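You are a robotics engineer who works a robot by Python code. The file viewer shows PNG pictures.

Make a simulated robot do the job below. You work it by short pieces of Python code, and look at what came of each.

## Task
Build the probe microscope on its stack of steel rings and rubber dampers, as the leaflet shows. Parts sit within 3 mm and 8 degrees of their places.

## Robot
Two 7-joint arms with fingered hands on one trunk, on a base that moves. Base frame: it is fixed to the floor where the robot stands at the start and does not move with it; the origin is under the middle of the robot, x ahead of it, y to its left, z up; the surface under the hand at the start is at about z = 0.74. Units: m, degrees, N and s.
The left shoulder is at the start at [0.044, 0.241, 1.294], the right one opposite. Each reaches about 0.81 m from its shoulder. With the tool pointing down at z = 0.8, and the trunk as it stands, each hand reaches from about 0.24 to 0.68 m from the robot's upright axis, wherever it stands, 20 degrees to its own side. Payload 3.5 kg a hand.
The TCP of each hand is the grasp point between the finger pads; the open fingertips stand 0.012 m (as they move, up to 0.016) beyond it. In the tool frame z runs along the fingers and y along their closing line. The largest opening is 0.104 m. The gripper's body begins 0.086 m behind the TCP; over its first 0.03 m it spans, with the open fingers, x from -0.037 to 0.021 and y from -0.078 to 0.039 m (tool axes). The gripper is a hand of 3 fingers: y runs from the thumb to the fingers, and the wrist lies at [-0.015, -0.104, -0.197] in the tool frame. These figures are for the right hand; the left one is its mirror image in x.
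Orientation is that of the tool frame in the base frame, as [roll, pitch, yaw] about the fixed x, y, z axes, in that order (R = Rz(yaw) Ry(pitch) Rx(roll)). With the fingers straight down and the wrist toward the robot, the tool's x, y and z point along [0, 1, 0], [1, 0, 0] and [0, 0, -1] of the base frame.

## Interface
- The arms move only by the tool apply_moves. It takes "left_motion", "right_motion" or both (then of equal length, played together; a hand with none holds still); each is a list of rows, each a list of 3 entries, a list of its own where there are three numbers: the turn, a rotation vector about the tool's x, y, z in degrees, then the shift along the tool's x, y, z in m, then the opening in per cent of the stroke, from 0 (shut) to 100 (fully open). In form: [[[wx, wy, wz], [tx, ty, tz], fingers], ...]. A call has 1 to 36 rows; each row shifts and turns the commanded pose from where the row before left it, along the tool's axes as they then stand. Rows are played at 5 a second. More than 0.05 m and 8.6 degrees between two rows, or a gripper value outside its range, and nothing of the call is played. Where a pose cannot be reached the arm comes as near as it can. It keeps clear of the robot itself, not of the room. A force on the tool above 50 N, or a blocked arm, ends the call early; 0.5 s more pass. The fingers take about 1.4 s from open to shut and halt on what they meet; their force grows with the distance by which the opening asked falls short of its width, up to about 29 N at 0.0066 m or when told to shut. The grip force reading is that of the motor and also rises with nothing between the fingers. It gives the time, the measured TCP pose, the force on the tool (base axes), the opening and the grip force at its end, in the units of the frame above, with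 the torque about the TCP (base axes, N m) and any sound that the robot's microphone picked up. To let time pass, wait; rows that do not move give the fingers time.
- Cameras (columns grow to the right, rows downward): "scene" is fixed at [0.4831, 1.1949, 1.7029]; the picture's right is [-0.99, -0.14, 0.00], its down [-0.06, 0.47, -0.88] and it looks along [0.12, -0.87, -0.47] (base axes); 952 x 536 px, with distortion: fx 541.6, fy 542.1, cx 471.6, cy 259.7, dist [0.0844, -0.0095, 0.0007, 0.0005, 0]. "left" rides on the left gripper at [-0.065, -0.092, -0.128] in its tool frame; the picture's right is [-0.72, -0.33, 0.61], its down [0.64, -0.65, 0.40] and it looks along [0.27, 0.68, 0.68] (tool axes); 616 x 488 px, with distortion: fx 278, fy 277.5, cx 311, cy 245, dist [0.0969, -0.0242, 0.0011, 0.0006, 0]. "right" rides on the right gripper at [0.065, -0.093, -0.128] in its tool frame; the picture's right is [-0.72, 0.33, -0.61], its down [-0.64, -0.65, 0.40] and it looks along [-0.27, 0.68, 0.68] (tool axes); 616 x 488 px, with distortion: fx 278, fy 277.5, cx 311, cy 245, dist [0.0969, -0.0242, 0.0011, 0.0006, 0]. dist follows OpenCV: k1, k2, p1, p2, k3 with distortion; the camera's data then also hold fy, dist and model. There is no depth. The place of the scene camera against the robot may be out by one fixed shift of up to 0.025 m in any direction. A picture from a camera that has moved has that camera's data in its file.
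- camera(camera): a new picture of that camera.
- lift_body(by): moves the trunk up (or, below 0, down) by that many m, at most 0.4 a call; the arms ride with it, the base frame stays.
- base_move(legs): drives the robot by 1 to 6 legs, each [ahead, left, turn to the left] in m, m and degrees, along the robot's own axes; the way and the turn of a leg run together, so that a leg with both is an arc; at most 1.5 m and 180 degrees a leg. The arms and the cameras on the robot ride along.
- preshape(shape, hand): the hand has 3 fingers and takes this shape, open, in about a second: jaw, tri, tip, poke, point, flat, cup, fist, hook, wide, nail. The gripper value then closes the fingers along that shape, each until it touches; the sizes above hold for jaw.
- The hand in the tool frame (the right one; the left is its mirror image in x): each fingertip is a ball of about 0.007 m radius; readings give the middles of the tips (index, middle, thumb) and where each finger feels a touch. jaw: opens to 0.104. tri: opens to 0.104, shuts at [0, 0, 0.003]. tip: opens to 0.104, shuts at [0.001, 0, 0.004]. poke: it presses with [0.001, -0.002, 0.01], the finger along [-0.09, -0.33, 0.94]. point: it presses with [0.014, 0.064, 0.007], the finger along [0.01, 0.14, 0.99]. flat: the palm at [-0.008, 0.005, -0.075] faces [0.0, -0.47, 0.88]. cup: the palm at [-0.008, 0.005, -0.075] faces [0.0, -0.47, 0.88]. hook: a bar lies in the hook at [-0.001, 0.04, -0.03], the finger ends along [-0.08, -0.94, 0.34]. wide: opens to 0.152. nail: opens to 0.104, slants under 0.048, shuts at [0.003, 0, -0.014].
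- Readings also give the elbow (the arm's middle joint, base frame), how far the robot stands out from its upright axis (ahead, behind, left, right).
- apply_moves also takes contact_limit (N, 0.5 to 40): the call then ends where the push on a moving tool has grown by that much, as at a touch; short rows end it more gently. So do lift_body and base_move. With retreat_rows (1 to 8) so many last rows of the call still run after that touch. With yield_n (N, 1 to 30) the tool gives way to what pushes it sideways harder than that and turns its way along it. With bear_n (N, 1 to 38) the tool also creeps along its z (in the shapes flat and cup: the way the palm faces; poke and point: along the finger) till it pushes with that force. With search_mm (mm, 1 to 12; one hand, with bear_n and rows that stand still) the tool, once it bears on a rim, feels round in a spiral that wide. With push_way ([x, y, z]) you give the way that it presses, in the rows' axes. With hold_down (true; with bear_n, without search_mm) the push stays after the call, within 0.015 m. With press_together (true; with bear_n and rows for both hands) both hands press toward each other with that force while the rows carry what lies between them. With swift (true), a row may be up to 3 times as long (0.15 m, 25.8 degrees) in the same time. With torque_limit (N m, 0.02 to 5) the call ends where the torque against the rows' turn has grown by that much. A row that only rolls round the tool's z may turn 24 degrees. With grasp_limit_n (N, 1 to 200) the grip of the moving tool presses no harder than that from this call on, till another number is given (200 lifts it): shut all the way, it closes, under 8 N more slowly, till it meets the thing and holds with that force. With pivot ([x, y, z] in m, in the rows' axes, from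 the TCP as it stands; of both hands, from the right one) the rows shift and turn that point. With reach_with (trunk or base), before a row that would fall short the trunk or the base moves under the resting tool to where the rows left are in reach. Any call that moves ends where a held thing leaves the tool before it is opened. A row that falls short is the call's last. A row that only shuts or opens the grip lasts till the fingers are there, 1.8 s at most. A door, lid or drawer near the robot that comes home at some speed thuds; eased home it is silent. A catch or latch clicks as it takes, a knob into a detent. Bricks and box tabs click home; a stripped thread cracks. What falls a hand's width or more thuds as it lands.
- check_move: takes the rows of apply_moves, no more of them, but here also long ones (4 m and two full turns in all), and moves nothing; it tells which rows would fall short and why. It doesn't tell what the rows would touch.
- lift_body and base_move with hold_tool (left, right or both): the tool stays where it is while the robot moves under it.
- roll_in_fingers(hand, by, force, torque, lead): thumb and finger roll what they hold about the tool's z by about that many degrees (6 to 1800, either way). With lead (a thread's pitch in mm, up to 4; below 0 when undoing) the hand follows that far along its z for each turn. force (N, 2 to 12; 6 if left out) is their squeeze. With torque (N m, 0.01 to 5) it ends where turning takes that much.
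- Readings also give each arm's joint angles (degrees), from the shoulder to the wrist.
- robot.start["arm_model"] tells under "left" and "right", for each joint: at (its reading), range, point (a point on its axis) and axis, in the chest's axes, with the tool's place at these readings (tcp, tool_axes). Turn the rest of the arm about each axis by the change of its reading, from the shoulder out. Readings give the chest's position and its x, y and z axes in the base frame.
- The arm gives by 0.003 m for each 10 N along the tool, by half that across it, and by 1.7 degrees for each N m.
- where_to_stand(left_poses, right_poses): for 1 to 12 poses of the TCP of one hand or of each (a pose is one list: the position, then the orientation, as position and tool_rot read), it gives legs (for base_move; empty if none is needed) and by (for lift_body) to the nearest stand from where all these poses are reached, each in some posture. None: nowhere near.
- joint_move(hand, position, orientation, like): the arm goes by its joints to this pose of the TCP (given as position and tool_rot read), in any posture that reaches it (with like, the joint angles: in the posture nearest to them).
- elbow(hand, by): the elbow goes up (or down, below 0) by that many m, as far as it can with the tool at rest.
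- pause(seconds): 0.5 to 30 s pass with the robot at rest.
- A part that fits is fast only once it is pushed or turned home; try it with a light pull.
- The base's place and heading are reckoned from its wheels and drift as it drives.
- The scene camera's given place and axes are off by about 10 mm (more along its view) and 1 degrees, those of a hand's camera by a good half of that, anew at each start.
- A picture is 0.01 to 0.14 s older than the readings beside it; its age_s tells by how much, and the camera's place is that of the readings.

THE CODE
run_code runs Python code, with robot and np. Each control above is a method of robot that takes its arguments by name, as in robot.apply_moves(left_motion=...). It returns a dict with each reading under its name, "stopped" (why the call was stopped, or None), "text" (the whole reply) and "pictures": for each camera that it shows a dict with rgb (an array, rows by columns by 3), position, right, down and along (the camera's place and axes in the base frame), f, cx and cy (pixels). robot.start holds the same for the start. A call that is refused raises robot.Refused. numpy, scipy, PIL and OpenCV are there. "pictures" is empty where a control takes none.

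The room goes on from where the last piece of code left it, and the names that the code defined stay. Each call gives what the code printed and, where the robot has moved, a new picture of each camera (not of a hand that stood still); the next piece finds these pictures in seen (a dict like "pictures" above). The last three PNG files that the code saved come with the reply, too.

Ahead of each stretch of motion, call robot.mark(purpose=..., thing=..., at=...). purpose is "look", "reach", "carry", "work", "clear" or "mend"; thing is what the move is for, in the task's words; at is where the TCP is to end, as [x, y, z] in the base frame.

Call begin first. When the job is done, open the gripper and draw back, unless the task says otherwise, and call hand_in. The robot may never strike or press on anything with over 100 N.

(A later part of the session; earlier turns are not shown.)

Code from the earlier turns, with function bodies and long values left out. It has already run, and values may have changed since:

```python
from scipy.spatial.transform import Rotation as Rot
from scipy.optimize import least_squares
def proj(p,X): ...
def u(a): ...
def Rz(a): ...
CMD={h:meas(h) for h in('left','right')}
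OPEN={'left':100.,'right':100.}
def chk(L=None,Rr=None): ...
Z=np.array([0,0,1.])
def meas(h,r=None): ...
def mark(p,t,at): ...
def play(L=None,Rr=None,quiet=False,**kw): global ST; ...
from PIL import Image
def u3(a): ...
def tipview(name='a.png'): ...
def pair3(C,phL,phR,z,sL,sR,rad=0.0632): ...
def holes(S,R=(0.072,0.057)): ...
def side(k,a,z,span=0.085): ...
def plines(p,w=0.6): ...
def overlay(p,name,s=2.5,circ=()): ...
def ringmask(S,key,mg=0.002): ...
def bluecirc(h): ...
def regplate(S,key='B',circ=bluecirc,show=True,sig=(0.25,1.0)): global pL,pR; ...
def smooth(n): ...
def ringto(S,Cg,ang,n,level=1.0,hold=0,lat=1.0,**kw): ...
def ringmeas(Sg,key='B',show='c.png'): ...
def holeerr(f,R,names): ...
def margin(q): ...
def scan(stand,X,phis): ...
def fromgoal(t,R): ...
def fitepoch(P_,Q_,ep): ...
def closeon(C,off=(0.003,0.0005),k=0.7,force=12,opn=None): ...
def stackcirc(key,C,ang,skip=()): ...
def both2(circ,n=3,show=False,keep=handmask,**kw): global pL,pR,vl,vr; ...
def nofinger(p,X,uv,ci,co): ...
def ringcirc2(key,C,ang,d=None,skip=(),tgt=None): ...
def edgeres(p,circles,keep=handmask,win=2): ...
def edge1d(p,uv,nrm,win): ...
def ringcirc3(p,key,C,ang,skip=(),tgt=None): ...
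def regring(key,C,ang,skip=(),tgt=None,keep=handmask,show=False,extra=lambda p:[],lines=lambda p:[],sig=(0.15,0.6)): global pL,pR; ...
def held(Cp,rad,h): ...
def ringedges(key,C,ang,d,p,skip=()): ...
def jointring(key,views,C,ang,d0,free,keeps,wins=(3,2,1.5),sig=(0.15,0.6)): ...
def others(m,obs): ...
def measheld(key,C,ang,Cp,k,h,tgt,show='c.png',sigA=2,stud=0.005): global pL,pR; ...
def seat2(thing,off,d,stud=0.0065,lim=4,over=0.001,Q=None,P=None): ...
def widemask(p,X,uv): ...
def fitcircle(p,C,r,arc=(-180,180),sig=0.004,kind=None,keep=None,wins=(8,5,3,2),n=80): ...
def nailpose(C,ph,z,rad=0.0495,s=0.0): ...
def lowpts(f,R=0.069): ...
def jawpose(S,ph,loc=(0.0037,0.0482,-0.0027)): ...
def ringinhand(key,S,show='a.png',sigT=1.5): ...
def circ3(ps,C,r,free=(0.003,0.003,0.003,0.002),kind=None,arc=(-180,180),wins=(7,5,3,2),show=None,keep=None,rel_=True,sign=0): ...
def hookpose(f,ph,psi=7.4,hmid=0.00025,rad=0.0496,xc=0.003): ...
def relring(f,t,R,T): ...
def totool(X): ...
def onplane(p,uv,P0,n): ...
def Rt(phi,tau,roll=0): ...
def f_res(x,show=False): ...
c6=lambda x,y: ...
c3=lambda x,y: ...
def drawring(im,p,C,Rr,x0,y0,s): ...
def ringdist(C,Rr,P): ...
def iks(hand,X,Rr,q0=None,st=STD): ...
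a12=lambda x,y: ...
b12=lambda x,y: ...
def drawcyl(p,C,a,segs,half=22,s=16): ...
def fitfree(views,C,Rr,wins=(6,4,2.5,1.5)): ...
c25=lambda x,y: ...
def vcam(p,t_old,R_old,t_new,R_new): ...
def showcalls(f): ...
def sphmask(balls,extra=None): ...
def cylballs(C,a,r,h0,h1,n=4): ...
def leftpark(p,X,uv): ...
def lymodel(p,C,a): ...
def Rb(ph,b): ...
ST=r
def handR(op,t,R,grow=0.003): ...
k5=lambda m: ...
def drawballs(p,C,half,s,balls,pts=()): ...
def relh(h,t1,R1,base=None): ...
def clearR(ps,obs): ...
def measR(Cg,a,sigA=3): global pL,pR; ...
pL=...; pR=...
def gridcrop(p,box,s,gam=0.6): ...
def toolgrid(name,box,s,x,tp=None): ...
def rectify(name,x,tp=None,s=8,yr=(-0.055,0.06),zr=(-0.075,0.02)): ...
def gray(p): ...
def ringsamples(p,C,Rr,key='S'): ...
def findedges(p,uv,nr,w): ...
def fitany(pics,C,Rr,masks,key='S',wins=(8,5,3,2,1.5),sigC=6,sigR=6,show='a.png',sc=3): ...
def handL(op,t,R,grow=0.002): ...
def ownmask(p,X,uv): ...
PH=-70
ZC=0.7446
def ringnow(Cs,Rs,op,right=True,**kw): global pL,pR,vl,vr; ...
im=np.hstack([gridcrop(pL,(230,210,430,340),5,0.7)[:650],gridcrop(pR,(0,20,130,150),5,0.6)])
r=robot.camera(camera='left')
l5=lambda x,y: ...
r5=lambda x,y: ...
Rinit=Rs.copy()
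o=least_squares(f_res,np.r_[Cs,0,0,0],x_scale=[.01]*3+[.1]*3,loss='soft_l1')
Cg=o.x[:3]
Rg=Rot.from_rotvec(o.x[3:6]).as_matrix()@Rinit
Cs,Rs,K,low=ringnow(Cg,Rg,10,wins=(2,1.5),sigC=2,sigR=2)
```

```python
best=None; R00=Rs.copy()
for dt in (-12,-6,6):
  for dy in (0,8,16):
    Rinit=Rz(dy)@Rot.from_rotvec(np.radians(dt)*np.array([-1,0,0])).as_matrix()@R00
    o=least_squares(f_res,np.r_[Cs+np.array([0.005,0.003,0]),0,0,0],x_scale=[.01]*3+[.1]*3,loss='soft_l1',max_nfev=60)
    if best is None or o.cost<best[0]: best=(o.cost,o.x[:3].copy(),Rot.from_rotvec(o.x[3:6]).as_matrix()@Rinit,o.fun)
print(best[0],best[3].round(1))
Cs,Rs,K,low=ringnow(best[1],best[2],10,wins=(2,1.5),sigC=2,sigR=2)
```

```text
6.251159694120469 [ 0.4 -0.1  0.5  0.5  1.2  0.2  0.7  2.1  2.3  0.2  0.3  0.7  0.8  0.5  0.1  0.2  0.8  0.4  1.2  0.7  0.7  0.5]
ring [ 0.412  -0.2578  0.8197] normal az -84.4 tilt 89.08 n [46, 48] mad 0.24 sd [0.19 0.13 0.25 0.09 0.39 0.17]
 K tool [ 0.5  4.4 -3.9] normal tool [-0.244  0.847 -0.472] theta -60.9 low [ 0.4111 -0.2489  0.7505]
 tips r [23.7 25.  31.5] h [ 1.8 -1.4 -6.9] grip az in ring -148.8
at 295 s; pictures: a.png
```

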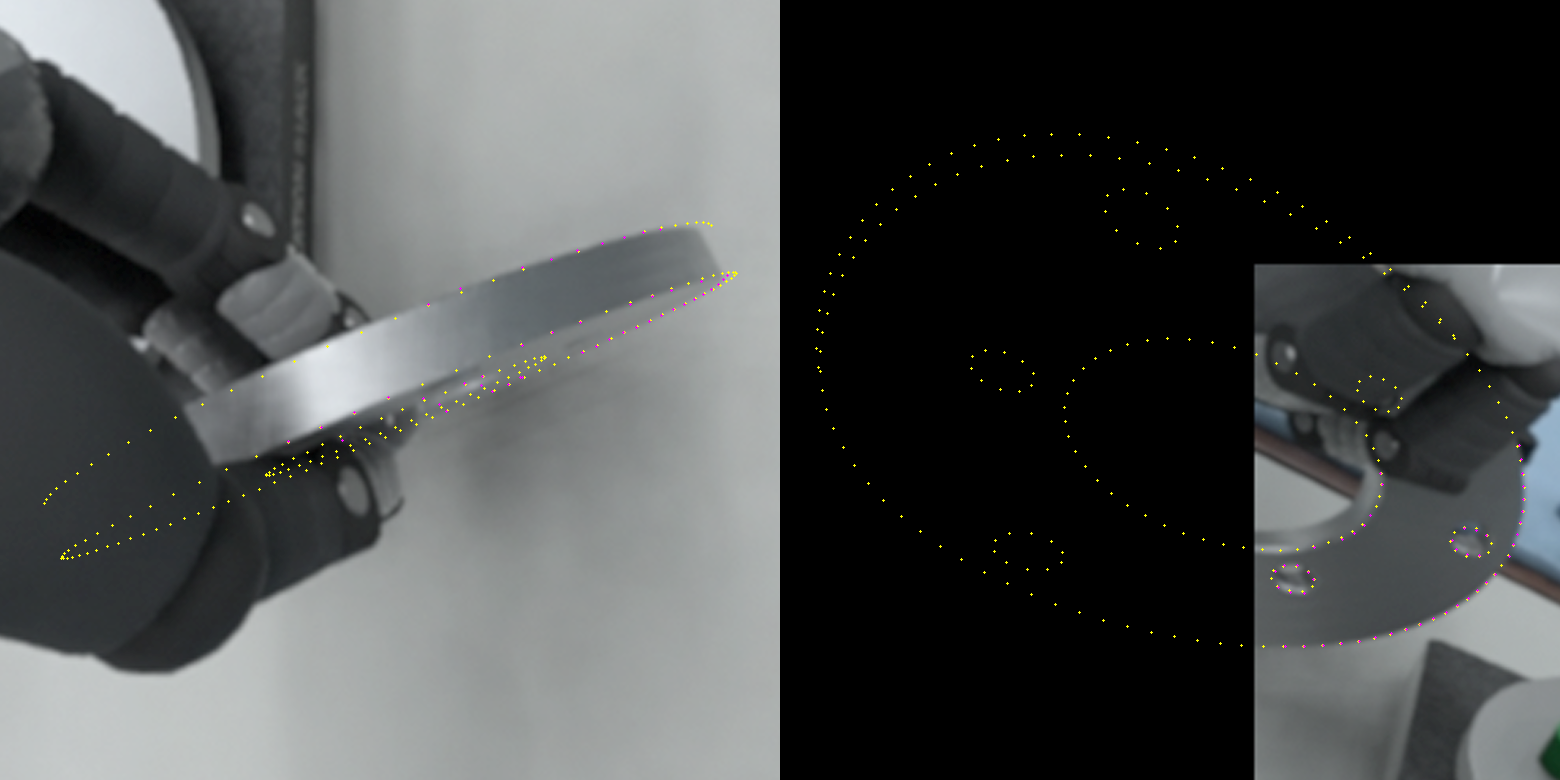

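```python
def geo(op):
    k=lambda v:np.interp(op,[0,14.5,29.6,50],v)
    return dict(tip=np.array([k([6,14,22,32.5]),3.5]),dip=np.array([k([17,24.5,31.5,40]),k([-8,-8.5,-10,-9.5])]),
                tt=np.array([k([-6,-14.5,-21,-32.5]),k([1.5,2.5,2.3,2.7])]),ip=np.array([k([-16,-23,-28.5,-38]),-17]),tm=np.array([k([-29,-33,-36,-42]),-47.5]))
def Kof(op,s,give=1.0):
    G=geo(op); d=G['dip']-G['tip']; d/=np.linalg.norm(d); nr=np.array([d[1],-d[0]])
    return G['tip']+d*s+nr*(7-give)
def thumbgap(op,th,s):
    G=geo(op); K=Kof(op,s); e=np.array([-np.cos(np.radians(th)),np.sin(np.radians(th))]); n=np.array([-np.sin(np.radians(th)),-np.cos(np.radians(th))])
    best=(1e9,)
    for a,b,r0,r1,nm in ((G['tt'],G['ip'],7,8,'dist'),(G['ip'],G['tm'],9,11.5,'prox')):
        for f in np.linspace(0,1,15):
            c=a+(b-a)*f-K; x,h=c@e,c@n
            dx=max(x-39.7,-x,0); dh=max(h-10,-h,0); d=np.hypot(dx,dh)-(r0+(r1-r0)*f)
            if d<best[0]: best=(d,nm,round(f,1),round(x+29.3,1),round(h,1))
    return best
from scipy.optimize import brentq
for th in (-61,-50,-40,-30,-20,-10,0,10,20,25,30,33,36,40):
    row=[]
    for s in (3,6,9,12):
        ops=np.arange(50,-0.1,-0.25); gs=[thumbgap(o_,th,s)[0] for o_ in ops]; i=np.argmax(np.array(gs)<0) if min(gs)<0 else len(ops)-1
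        row.append(float(ops[i]))
    print(th,row,thumbgap(row[2],th,9)[1:],Kof(row[2],9).round(1))
```

```text
-61 [2.25, 0.0, 0.0, 0.0] ('prox', np.float64(0.6), np.float64(70.7), np.float64(-13.9)) [ 7.9 -7.2]
-50 [10.5, 7.5, 4.5, 1.5] ('prox', np.float64(0.6), np.float64(72.9), np.float64(-9.5)) [10.2 -7.2]
-40 [17.5, 14.25, 11.5, 8.75] ('prox', np.float64(0.4), np.float64(74.6), np.float64(-8.2)) [13.9 -7.2]
-30 [23.75, 21.0, 18.0, 14.75] ('prox', np.float64(0.3), np.float64(76.6), np.float64(-6.0)) [17.  -7.3]
-20 [28.25, 26.0, 23.25, 20.5] ('prox', np.float64(0.1), np.float64(76.8), np.float64(-4.6)) [19.4 -7.3]
-10 [32.25, 29.75, 26.75, 24.0] ('dist', np.float64(0.7), np.float64(75.6), np.float64(-3.9)) [21.  -7.3]
0 [35.0, 32.5, 30.0, 27.25] ('dist', np.float64(0.4), np.float64(75.7), np.float64(-2.7)) [22.5 -7.3]
10 [36.0, 34.0, 31.75, 29.25] ('dist', np.float64(0.0), np.float64(75.8), np.float64(-1.6)) [23.3 -7.3]
20 [37.0, 34.75, 32.5, 30.0] ('dist', np.float64(0.1), np.float64(76.1), np.float64(9.7)) [23.6 -7.3]
25 [35.75, 35.0, 33.0, 30.5] ('dist', np.float64(0.0), np.float64(75.8), np.float64(11.0)) [23.9 -7.3]
30 [31.75, 33.0, 32.25, 30.75] ('dist', np.float64(0.0), np.float64(74.0), np.float64(14.6)) [23.5 -7.3]
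33 [28.0, 30.25, 31.0, 30.0] ('dist', np.float64(0.0), np.float64(72.1), np.float64(16.3)) [22.9 -7.3]
36 [25.0, 26.5, 28.25, 28.5] ('dist', np.float64(0.0), np.float64(69.0), np.float64(16.9)) [21.7 -7.3]
40 [21.5, 22.5, 23.5, 24.75] ('dist', np.float64(0.0), np.float64(64.5), np.float64(16.9)) [19.5 -7.3]
at 295 s; pictures: none, as the robot has not moved
```

```python
L0=np.array([0.411,-0.249,ZC+0.0005])
def opfor(th):
    o=7.3
    for t_,v in ((-52,11),(-43,15),(-34,19.5),(-23,24),(-11,27.5),(1,31)):
        if th>=t_: o=v
    return o
def laypose(al,tau,s,drag,ph=PH):
    th=tau-al; om=np.interp(th,[-61,-50,-40,-30,-20,-10,0,10],[3,5,11.5,18,23.5,27,30,31])
    Kt=Kof(om,s)/1000; Rr=Rt(ph,tau)
    Kw=L0+u3(ph+180)*(0.0985*np.cos(np.radians(al))+drag)+Z*0.0985*np.sin(np.radians(al))
    return Kw-Rr@np.r_[0.002,Kt],Rr,opfor(th)/1.04
t,R=meas('left')
print(t,laypose(89,28,3,0)[0])
ps=[]
for f in smooth(12):
    p,Q,o=laypose(89-34*f,28+14*min(1,f*1.15),3+6*min(1,f*1.6),0.002*f)
    p1,Q1=relh('left',p,Q); ps.append((p1,Q1,o))
print(np.array([np.r_[p,o] for p,_,o in ps]))
full=ps+[relh('left',*laypose(al,45,9,0.004)[:2])+(30,) for al in (45,35,25,18,12)]
c=chk(full)
```

```text
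[ 0.4086 -0.2421  0.8486] [ 0.4065 -0.2424  0.8436]
[[ 0.4068 -0.2411  0.8446  7.0192]
 [ 0.4055 -0.2374  0.8445  7.0192]
 [ 0.4034 -0.2317  0.8442  7.0192]
 [ 0.4007 -0.2242  0.8439 10.5769]
 [ 0.3974 -0.2152  0.8437 14.4231]
 [ 0.394  -0.2058  0.8431 14.4231]
 [ 0.3907 -0.1968  0.8421 18.75  ]
 [ 0.3881 -0.1898  0.8408 18.75  ]
 [ 0.386  -0.1839  0.8393 23.0769]
 [ 0.3844 -0.1796  0.8373 23.0769]
 [ 0.3834 -0.1768  0.8357 23.0769]
 [ 0.3831 -0.1758  0.8351 23.0769]]
every row is in reach
left fingertips at the last pose, as now bent (base frame): [[0.356, -0.139, 0.771], [0.372, -0.134, 0.771], [0.362, -0.132, 0.78]]
at 295 s; pictures: scene
```

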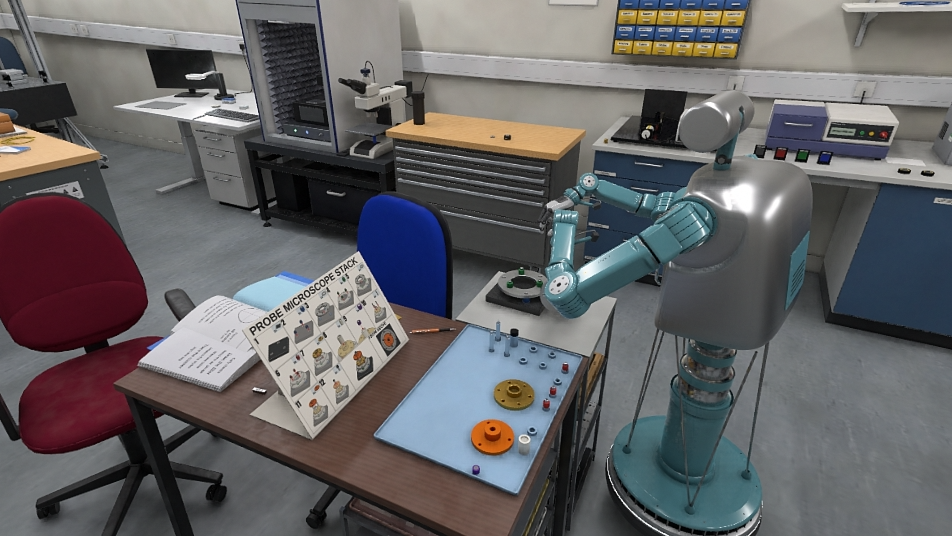

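```python
n=len(ps)
ps2=[(p+np.array([0.002,0,0.004])*max(0,1-(i+1)/5),Q,o) for i,(p,Q,o) in enumerate(ps)]
mark('mend','small steel ring',ps2[-1][0])
r=play(ps2,contact_limit=14)
def ringguess(al,ph=PH,gaz=-149):
    a=u3(ph)*np.sin(np.radians(al))+Z*np.cos(np.radians(al)); e=u3(ph+180)*np.cos(np.radians(al))+Z*np.sin(np.radians(al))
    return np.c_[e,np.cross(a,e),a]@Rz(-gaz)
t,R=meas('left')
Rg=ringguess(55); Cg=t+R@np.array([0.002,0.020,-0.007])-Rg@Rz(-149)@np.array([0.0295,0,-0.01])
Cs,Rs,K,low=ringnow(Cg,Rg,24,right=False,wins=(14,9,5,3,2,1.5),sigC=8,sigR=8)
```

```text
t=298.4 left stop=None pos=[ 0.383  -0.1749  0.836 ] rot=[-138.5, -0.2, 20.9] err=[-0.1  0.9  0.9] [-0.3 -0.3  0.2] F=[-0.3, 2.7, 1.3] M=[-0.04, 0.04, 0.02] open=0.0254 grip=7.3
   tips [[-0.0054, 0.0187, 0.0037], [0.0112, 0.0187, 0.0038], [-0.0007, -0.0252, 0.0035]] q [60.2, 42.6, -68.1, 117.2, 64.9, -101.0, 29.0] chest [0.0205, -0.1946, 1.1766]
   > left_touch: [-, -, [-0.0002, -0.0258, -0.0126]]
ring [ 0.398  -0.2151  0.8218] normal az -85.9 tilt 62.00 n [23] mad 0.16 sd [0.23 0.31 1.21 0.48 1.36 0.78]
 K tool [ -0.    9.5 -18.2] normal tool [-0.244  0.323 -0.914] theta -19.5 low [ 0.3996 -0.2386  0.7562]
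 tips r [18.8 14.9 57. ] h [-15.7 -19.9 -30.9] grip az in ring -155.6
at 298 s; pictures: scene, left, a.png
```

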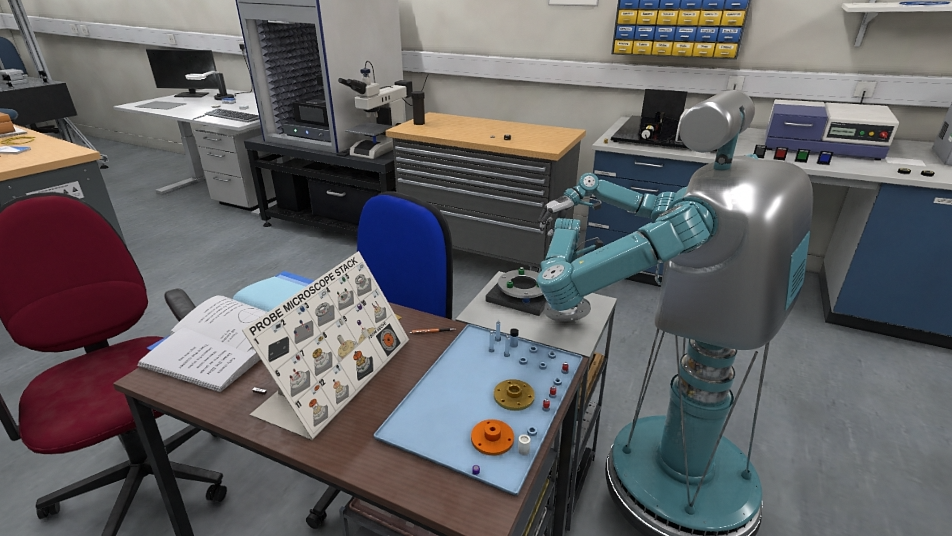

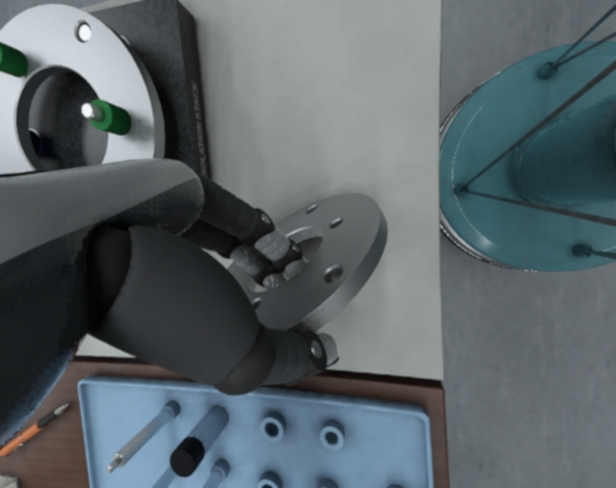

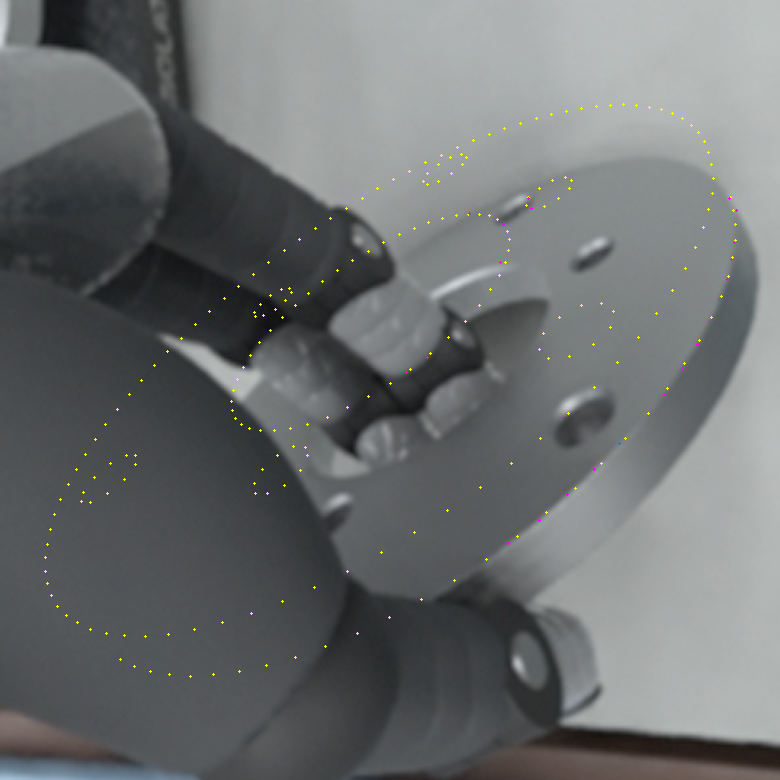

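```python
def pnp(p,hol,C,Rr):
    def f(x):
        Q=Rot.from_rotvec(x[3:]).as_matrix()@Rr
        return np.concatenate([np.ravel(proj(p,x[:3]+Q@np.r_[rr*u(an),0]))-uv for (rr,an),uv in hol])
    o=least_squares(f,np.r_[C,0,0,0],x_scale=[.01]*3+[.1]*3); print(o.fun.round(1))
    return o.x[:3],Rot.from_rotvec(o.x[3:]).as_matrix()@Rr
Cg,Rg=pnp(pL,[((0.057,-120),(333.5,273)),((0.041,-60),(335.5,222.7)),((0.057,0),(311.5,208.5)),((0.041,180),(256,302))],Cg,Rg)
Cs,Rs,K,low=ringnow(Cg,Rg,24,right=False,wins=(4,3,2,1.5),sigC=4,sigR=4)
t,R=meas('left'); print('thumb touch in ring',(t+R@np.array([-0.0002,-0.0258,-0.0126])-Cs)@Rs*1000)
```

```text
[-0.2 -0.2  0.3  0.4 -0.2 -0.3  0.   0.1]
ring [ 0.3974 -0.202   0.8064] normal az -81.9 tilt 63.47 n [83] mad 0.12 sd [0.08 0.11 0.74 0.15 0.26 0.2 ]
 K tool [ 3.7 10.4  0.4] normal tool [-0.187  0.359 -0.915] theta -21.4 low [ 0.4005 -0.2237  0.7402]
 tips r [24.2 22.  63.1] h [  1.7  -1.5 -14.8] grip az in ring -147.6
thumb touch in ring [-57.7142 -38.0362 -10.3445]
at 298 s; pictures: a.png
```

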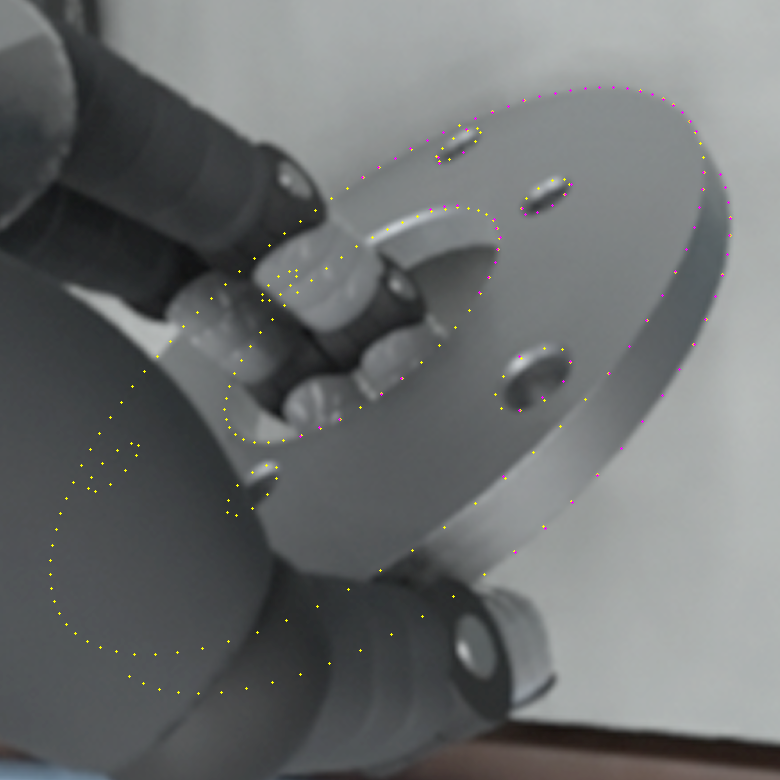

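```python
ZC=0.7405
p0,Q0=CMD['left']
d=Q0@np.array([0.001,0.0012,0.006])
mark('mend','small steel ring',p0+d)
r=play([(p0+d*0.5,Q0,OPEN['left']),(p0+d,Q0,OPEN['left']),(p0+d,Q0,0),(p0+d,Q0,0),(p0+d,Q0,0)],grasp_limit_n=9)
Cs0,Rs0=Cs,Rs
Cs,Rs,K,low=ringnow(Cs,Rs,20,right=False,wins=(7,5,3,2,1.5),sigC=5,sigR=4)
```

```text
t=300.2 left stop=None pos=[ 0.3843 -0.1719  0.8306] rot=[-138.4, -0.2, 21.2] err=[1.4 0.4 0.5] [-0.2 -0.2  0.4] F=[0.9, 0.0, -0.1] M=[0.07, -0.06, 0.07] open=0.024 grip=9.2
   tips [[-0.0061, 0.0174, 0.0028], [0.0104, 0.0142, 0.0015], [-0.0008, -0.0149, 0.0019]] q [59.6, 42.9, -68.4, 117.1, 64.2, -100.4, 28.9] chest [0.0214, -0.1953, 1.1758]
   > left_mean force: [0.37, 1.18, 0.1]
   > left_touch: [[-0.0089, 0.019, -0.006], [0.0133, 0.0211, -0.0084], [-0.0005, -0.0189, -0.017]]
ring [ 0.3971 -0.2004  0.7783] normal az -76.8 tilt 59.15 n [28] mad 0.11 sd [0.21 0.23 3.16 0.62 0.96 0.4 ]
 K tool [ 1.9 25.9 18.9] normal tool [-0.108  0.296 -0.949] theta -17.3 low [ 0.4033 -0.2264  0.714 ]
 tips r [44.1 47.7 74.6] h [13.6 12.1  4.3] grip az in ring -145.2
at 300 s; pictures: scene, left, a.png
```

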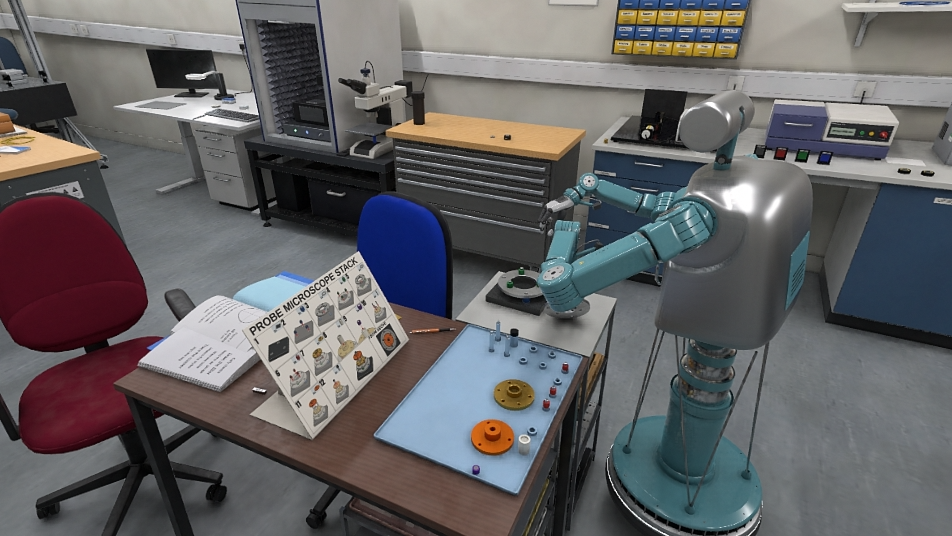

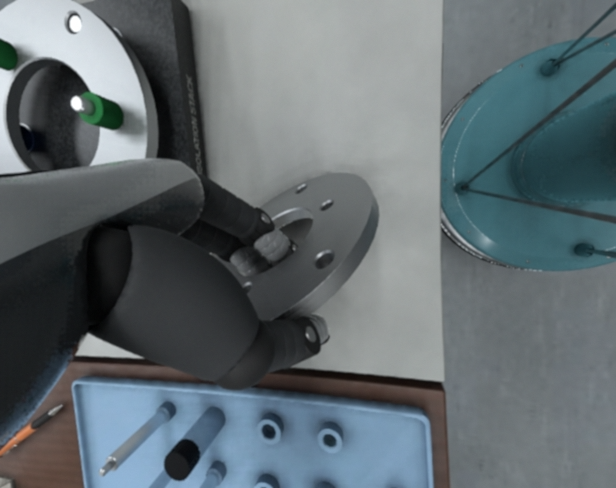

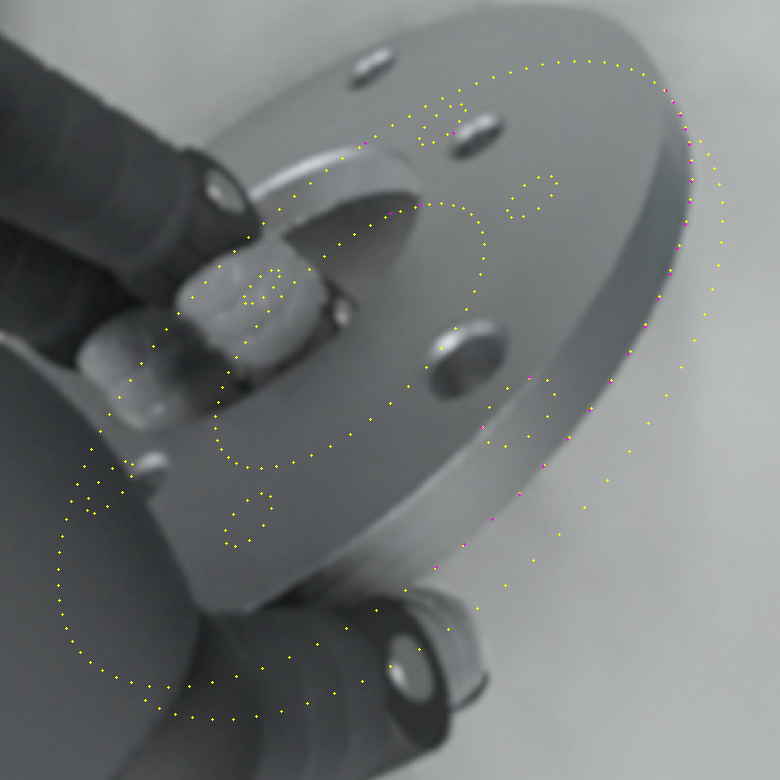

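```python
Cg,Rg=pnp(pL,[((0.057,-120),(324,259.5)),((0.041,-60),(326.5,204.5)),((0.057,0),(301,188)),((0.041,180),(246,286))],Cs0,Rs0)
Cs,Rs,K,low=ringnow(Cg,Rg,20,right=False,wins=(3,2,1.5),sigC=3,sigR=3)
t,R=meas('left')
def touchring(Cs,Rs):
    t,R=meas('left'); out=[]
    import re
    s=re.search(r'left_touch: (.*)',ST['text'])
    if not s: return
    for q in eval(s.group(1).replace('-,','None,').replace('-]','None]')):
        if q is None: out.append(None); continue
        L=(t+R@np.array(q)-Cs)@Rs*1000; out.append((round(float(np.hypot(L[0],L[1])),1),round(float(L[2]+10),1)))
    print(' touches (r,h)',out)
touchring(Cs,Rs)
```

```text
[-0.  -0.5  0.   0.8  0.1 -0.6 -0.   0.3]
ring [ 0.399  -0.2133  0.804 ] normal az -82.8 tilt 57.97 n [81] mad 0.11 sd [0.08 0.12 0.66 0.15 0.25 0.23]
 K tool [-0.6 18.5 -7.7] normal tool [-0.195  0.264 -0.945] theta -15.6 low [ 0.4025 -0.2412  0.7402]
 tips r [30.1 32.9 60.3] h [ -9.2 -12.  -17.9] grip az in ring -147.2
 touches (r,h) [(31.2, 0.1), (30.7, -1.4), (69.0, -1.1)]
at 300 s; pictures: a.png
```

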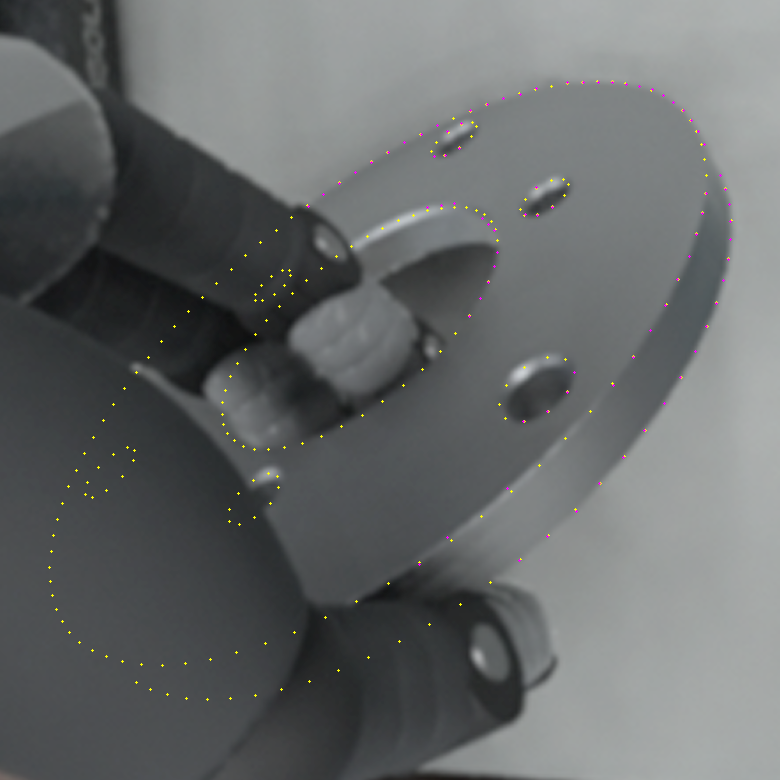

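```python
def layrows(al0,al1,tau1,K1,n,drag):
    t,R=meas('left'); Kt0=R.T@(K-t); tau0=np.degrees(np.arcsin(-R[2,1])); ph=np.degrees(np.arctan2(R[1,0],R[0,0]))-90
    Rr0=Rt(ph,tau0); out=[]
    for f in smooth(n):
        al=al0+(al1-al0)*f; Rr=Rt(ph,tau0+(tau1-tau0)*f)@Rr0.T@R
        Kw=K+u3(ph+180)*(0.0985*(np.cos(np.radians(al))-np.cos(np.radians(al0)))+drag*f)+Z*0.0985*(np.sin(np.radians(al))-np.sin(np.radians(al0)))
        Kt=Kt0+(np.r_[Kt0[0],K1]-Kt0)*f
        out.append(relh('left',Kw-Rr@Kt,Rr)+(0,))
    return out,Kw
def guessring(Cs,Rs,K,Kw,dal):
    ax_=np.cross(Rs[:,2],Z); ax_/=np.linalg.norm(ax_); Q=Rot.from_rotvec(ax_*np.radians(dal)).as_matrix()
    return Kw+Q@(Cs-K),Q@Rs
ps,Kw=layrows(58,35,44,(0.0215,-0.0077),8,0.002)
print(ps[-1][0]); c=chk(ps)
mark('mend','small steel ring',ps[-1][0])
r=play(ps,grasp_limit_n=7,contact_limit=15)
Cg,Rg=guessring(Cs,Rs,K,Kw,23)
Cs0,Rs0=Cg,Rg
Cs,Rs,K,low=ringnow(Cg,Rg,28,right=False,wins=(10,7,5,3,2,1.5),sigC=4,sigR=5); touchring(Cs,Rs)
```

```text
[ 0.3719 -0.142   0.806 ]
every row is in reach
left fingertips at the last pose, as now bent (base frame): [[0.362, -0.151, 0.793], [0.378, -0.143, 0.795], [0.359, -0.129, 0.816]]
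t=302.4 left stop=None pos=[ 0.3733 -0.1444  0.8071] rot=[-136.2, -0.1, 20.8] err=[ 1.4 -2.4  1.1] [-0.3 -0.1 -0. ] F=[0.3, 0.5, 0.6] M=[-0.01, -0.02, 0.06] open=0.0216 grip=7.0
   tips [[-0.0061, 0.0174, 0.0028], [0.0105, 0.0133, 0.0019], [0.0004, -0.0183, 0.003]] q [55.8, 46.4, -70.2, 119.1, 62.0, -98.4, 28.4] chest [0.0212, -0.195, 1.1758]
   > left_touch: [[-0.0097, 0.0218, -0.0129], [0.015, 0.0265, -0.0154], [0.0004, -0.0168, -0.0076]]
ring [ 0.3895 -0.1912  0.7952] normal az -75.8 tilt 36.32 n [43] mad 0.15 sd [0.13 0.18 1.04 0.42 0.28 0.3 ]
 K tool [ -0.1  15.1 -11.8] normal tool [-0.061 -0.133 -0.989] theta 7.6 low [ 0.4017 -0.2394  0.7463]
 tips r [30.9 35.6 65.6] h [-14.4 -14.  -10.2] grip az in ring -150.4
 touches (r,h) [(25.5, 0.8), (24.3, 1.1), (62.7, 0.0)]
at 302 s; pictures: scene, left, a.png
```

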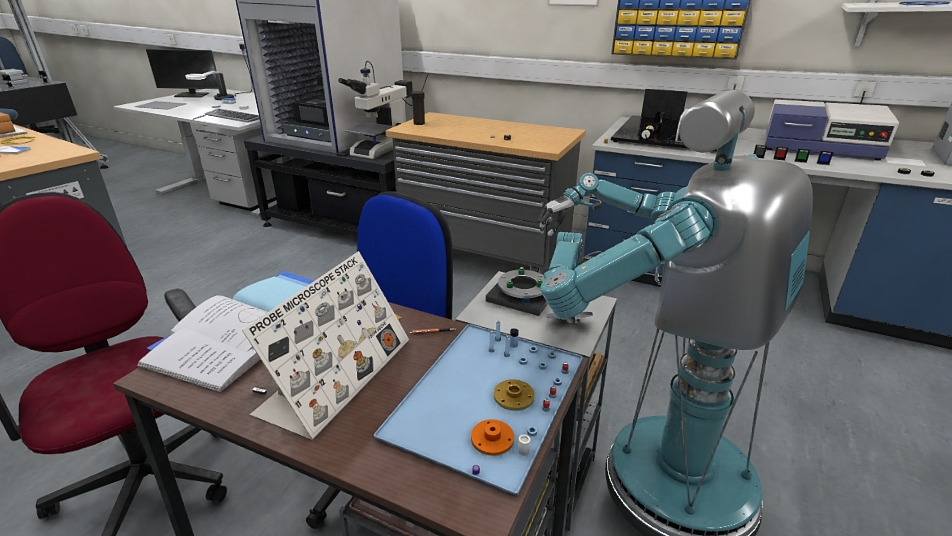

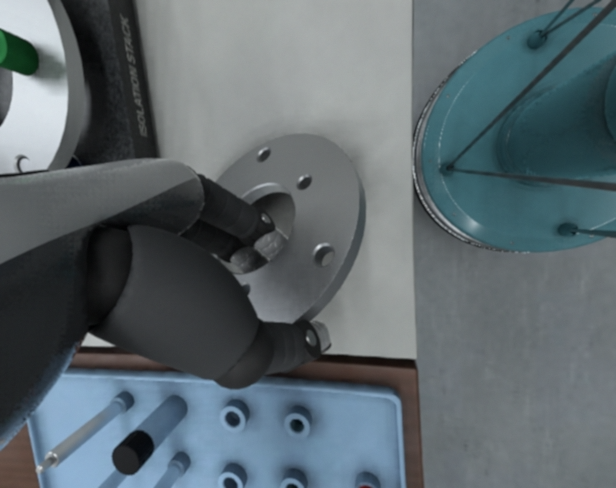

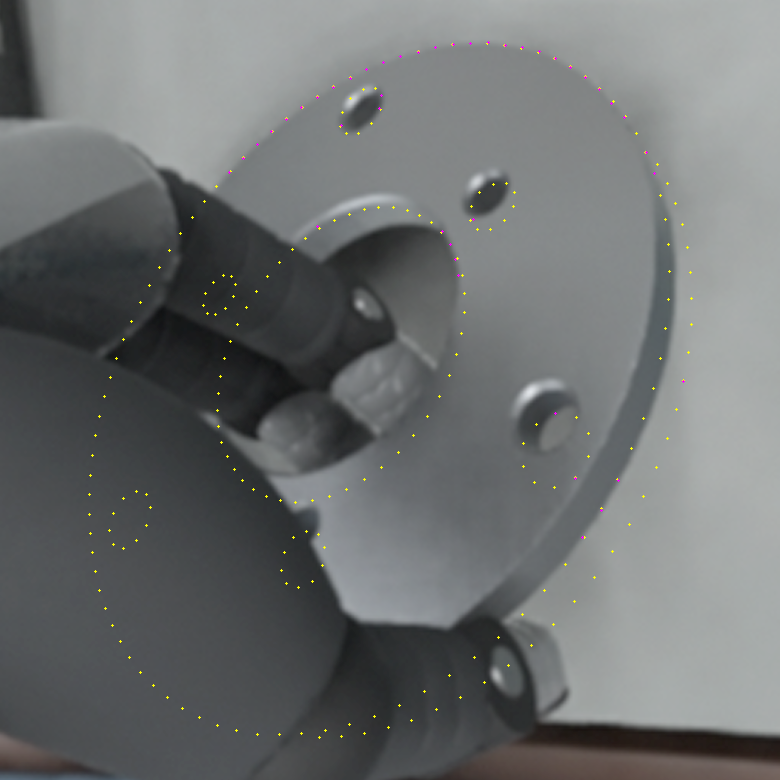

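```python
Cg,Rg=pnp(pL,[((0.057,-120),(324,255)),((0.041,-60),(304.5,181.5)),((0.057,0),(264,154)),((0.041,180),(243,290))],Cs0,Rs0)
Cs,Rs,K,low=ringnow(Cg,Rg,22,right=False,wins=(3,2,1.5),sigC=3,sigR=3); touchring(Cs,Rs)
```

```text
[-0.2 -0.4  0.4  0.4 -0.1 -0.3  0.   0.2]
ring [ 0.391  -0.195   0.7896] normal az -78.1 tilt 37.90 n [95] mad 0.15 sd [0.08 0.1  0.54 0.21 0.19 0.19]
 K tool [  0.2  21.6 -11.3] normal tool [-0.087 -0.107 -0.99 ] theta 6.2 low [ 0.401  -0.2423  0.7393]
 tips r [36.9 41.3 71.7] h [-13.  -13.1  -9.9] grip az in ring -151.4
 touches (r,h) [(31.6, 2.4), (29.5, 2.2), (69.1, 0.4)]
at 302 s; pictures: a.png
```

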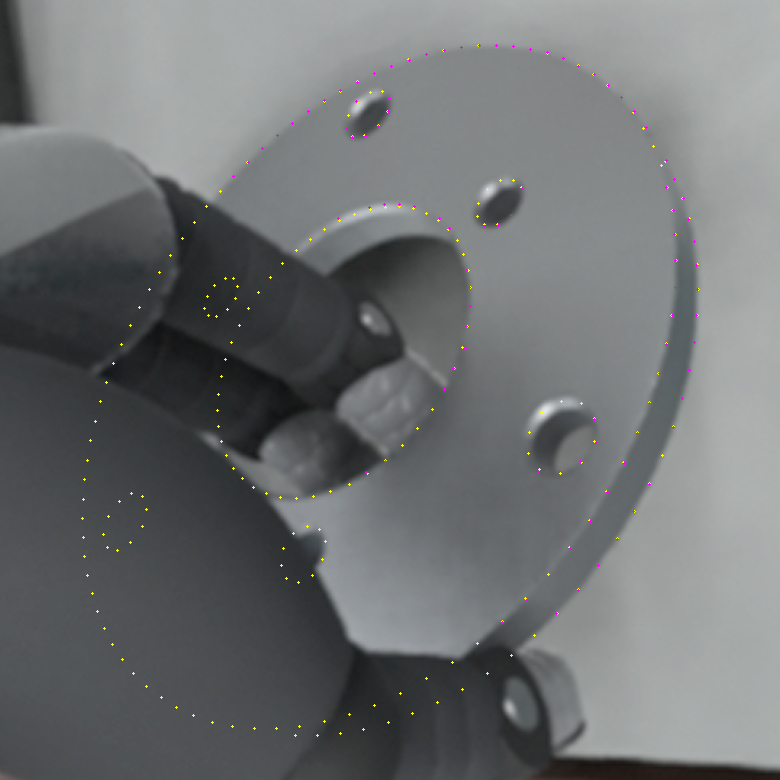

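```python
t,R=meas('left'); Kt0=R.T@(K-t); Kt1=np.array([0.001,0.0246,-0.0078])
rows0=[relh('left',K-R@(Kt0+(Kt1-Kt0)*f),R)+(o,) for f,o in ((0.5,27),(1,33),(1,33))]
ph=np.degrees(np.arctan2(R[1,0],R[0,0]))-90; rowsB=[]
for f in smooth(6):
    al=37.9+(20-37.9)*f; Rr=Rt(ph,43.8+1.2*f)@Rt(ph,43.8).T@R
    Kw=K+u3(ph+180)*(0.0985*(np.cos(np.radians(al))-np.cos(np.radians(37.9)))+0.002*f)+Z*0.0985*(np.sin(np.radians(al))-np.sin(np.radians(37.9)))
    rowsB.append(relh('left',Kw-Rr@Kt1,Rr)+(33,))
ps=rows0+rowsB; c=chk(ps)
mark('mend','small steel ring',ps[-1][0])
r=play(ps,grasp_limit_n=14,contact_limit=15)
Cg,Rg=guessring(Cs,Rs,K,Kw,17.9); Cs0,Rs0=Cg,Rg
Cs,Rs,K,low=ringnow(Cg,Rg,34,right=False,wins=(10,7,5,3,2,1.5),sigC=4,sigR=5); touchring(Cs,Rs)
```

```text
every row is in reach
left fingertips at the last pose, as now bent (base frame): [[0.356, -0.136, 0.771], [0.371, -0.128, 0.774], [0.353, -0.11, 0.796]]
t=304.9 left stop=None pos=[ 0.3661 -0.1267  0.7833] rot=[-134.7, -0.1, 21.0] err=[ 0.2  0.9 -1.2] [0.  0.  0.2] F=[-0.5, -0.7, -6.9] M=[0.15, 0.02, 0.04] open=0.0359 grip=0.0
   tips [[-0.0053, 0.0262, 0.0039], [0.0107, 0.0241, 0.0044], [0.0005, -0.0251, 0.0028]] q [52.9, 47.6, -71.8, 118.3, 59.5, -96.3, 27.7] chest [0.0214, -0.1952, 1.1758]
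   > left_touch: [[-0.0063, 0.0259, -0.005], [0.0124, 0.0278, -0.0057], -]
ring [ 0.3859 -0.1775  0.7708] normal az -78.4 tilt 17.72 n [99] mad 0.15 sd [0.06 0.08 0.36 0.25 0.34 0.17]
 K tool [ 2.  24.9 -7. ] normal tool [-0.045 -0.466 -0.884] theta 27.8 low [ 0.3985 -0.2389  0.7403]
 tips r [35.1 37.6 79.3] h [ -9.9 -10.1  14.7] grip az in ring -150.8
 touches (r,h) [(31.5, -1.8), (30.6, -2.9), None]
at 305 s; pictures: scene, left, a.png
```

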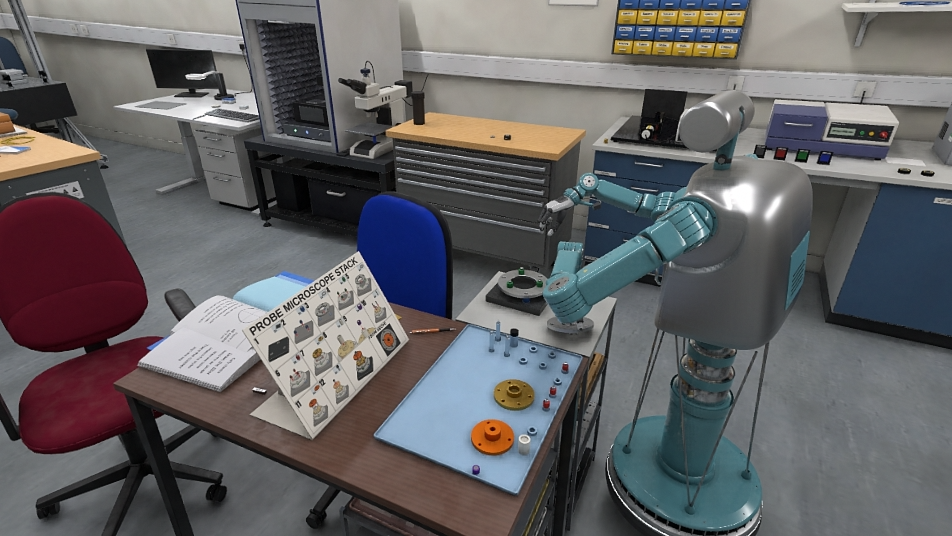

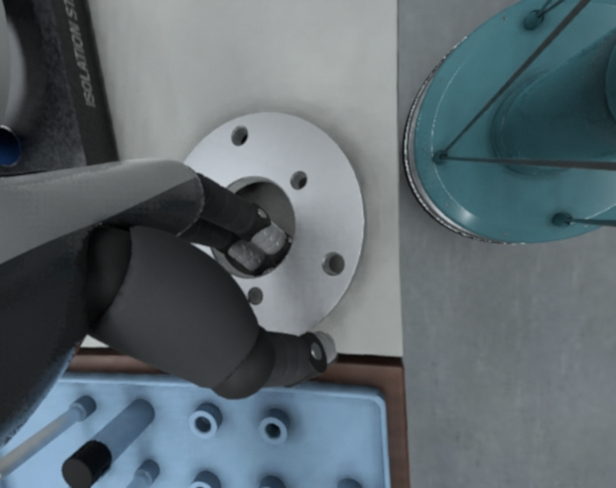

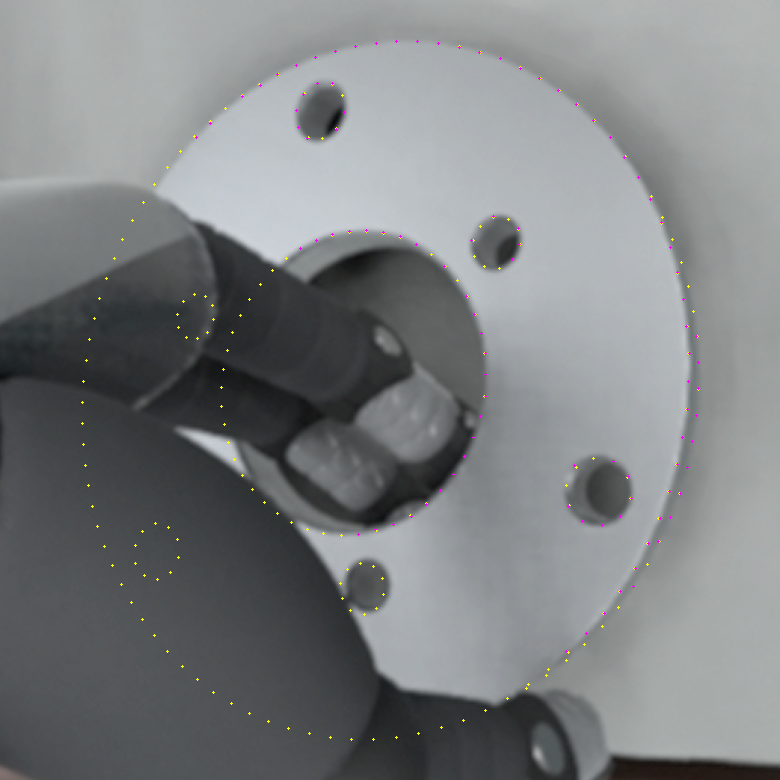

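```python
t,R=meas('left'); Kt=R.T@(K-t); ph=np.degrees(np.arctan2(R[1,0],R[0,0]))-90; ps=[]
for f in smooth(4):
    al=17.7+(12.6-17.7)*f; Rr=Rt(ph,45.3+2*f)@Rt(ph,45.3).T@R
    Kw=K+u3(ph+180)*(0.0985*(np.cos(np.radians(al))-np.cos(np.radians(17.7)))+0.001*f)+Z*0.0985*(np.sin(np.radians(al))-np.sin(np.radians(17.7)))
    ps.append(relh('left',Kw-Rr@Kt,Rr)+(33,))
c=chk(ps)
mark('mend','small steel ring',ps[-1][0])
r=play(ps,contact_limit=10)
Cg,Rg=guessring(Cs,Rs,K,Kw,5.1)
Cs,Rs,K,low=ringnow(Cg,Rg,34,right=False,wins=(7,5,3,2,1.5),sigC=4,sigR=5); touchring(Cs,Rs)
```

```text
every row is in reach
left fingertips at the last pose, as now bent (base frame): [[0.357, -0.137, 0.755], [0.372, -0.13, 0.757], [0.35, -0.104, 0.794]]
t=306.1 left stop=None pos=[ 0.3644 -0.1244  0.7774] rot=[-132.6, -0.2, 21.1] err=[-0.5  0.3  0.8] [ 0.2 -0.   0.2] F=[0.3, -0.8, -6.1] M=[0.12, 0.06, 0.0] open=0.036 grip=0.3
   tips [[-0.0056, 0.0259, 0.0038], [0.0107, 0.0241, 0.0044], [0.0005, -0.0251, 0.0028]] q [52.6, 46.7, -72.6, 116.5, 59.5, -97.0, 27.4] chest [0.0213, -0.1952, 1.1758]
   > left_touch: [[-0.0064, 0.027, -0.0047], [0.011, 0.0245, -0.0046], -]
ring [ 0.3845 -0.174   0.7662] normal az -70.3 tilt 13.02 n [88] mad 0.14 sd [0.05 0.09 0.38 0.3  0.42 0.16]
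 K tool [ 1.4 24.9 -6.3] normal tool [ 0.001 -0.565 -0.825] theta 34.4 low [ 0.4064 -0.2351  0.7409]
 tips r [36.1 38.4 77. ] h [-8.9 -8.4 20.7] grip az in ring -149.2
 touches (r,h) [(30.7, -2.5), (33.3, -1.2), None]
at 306 s; pictures: scene, left, a.png
```

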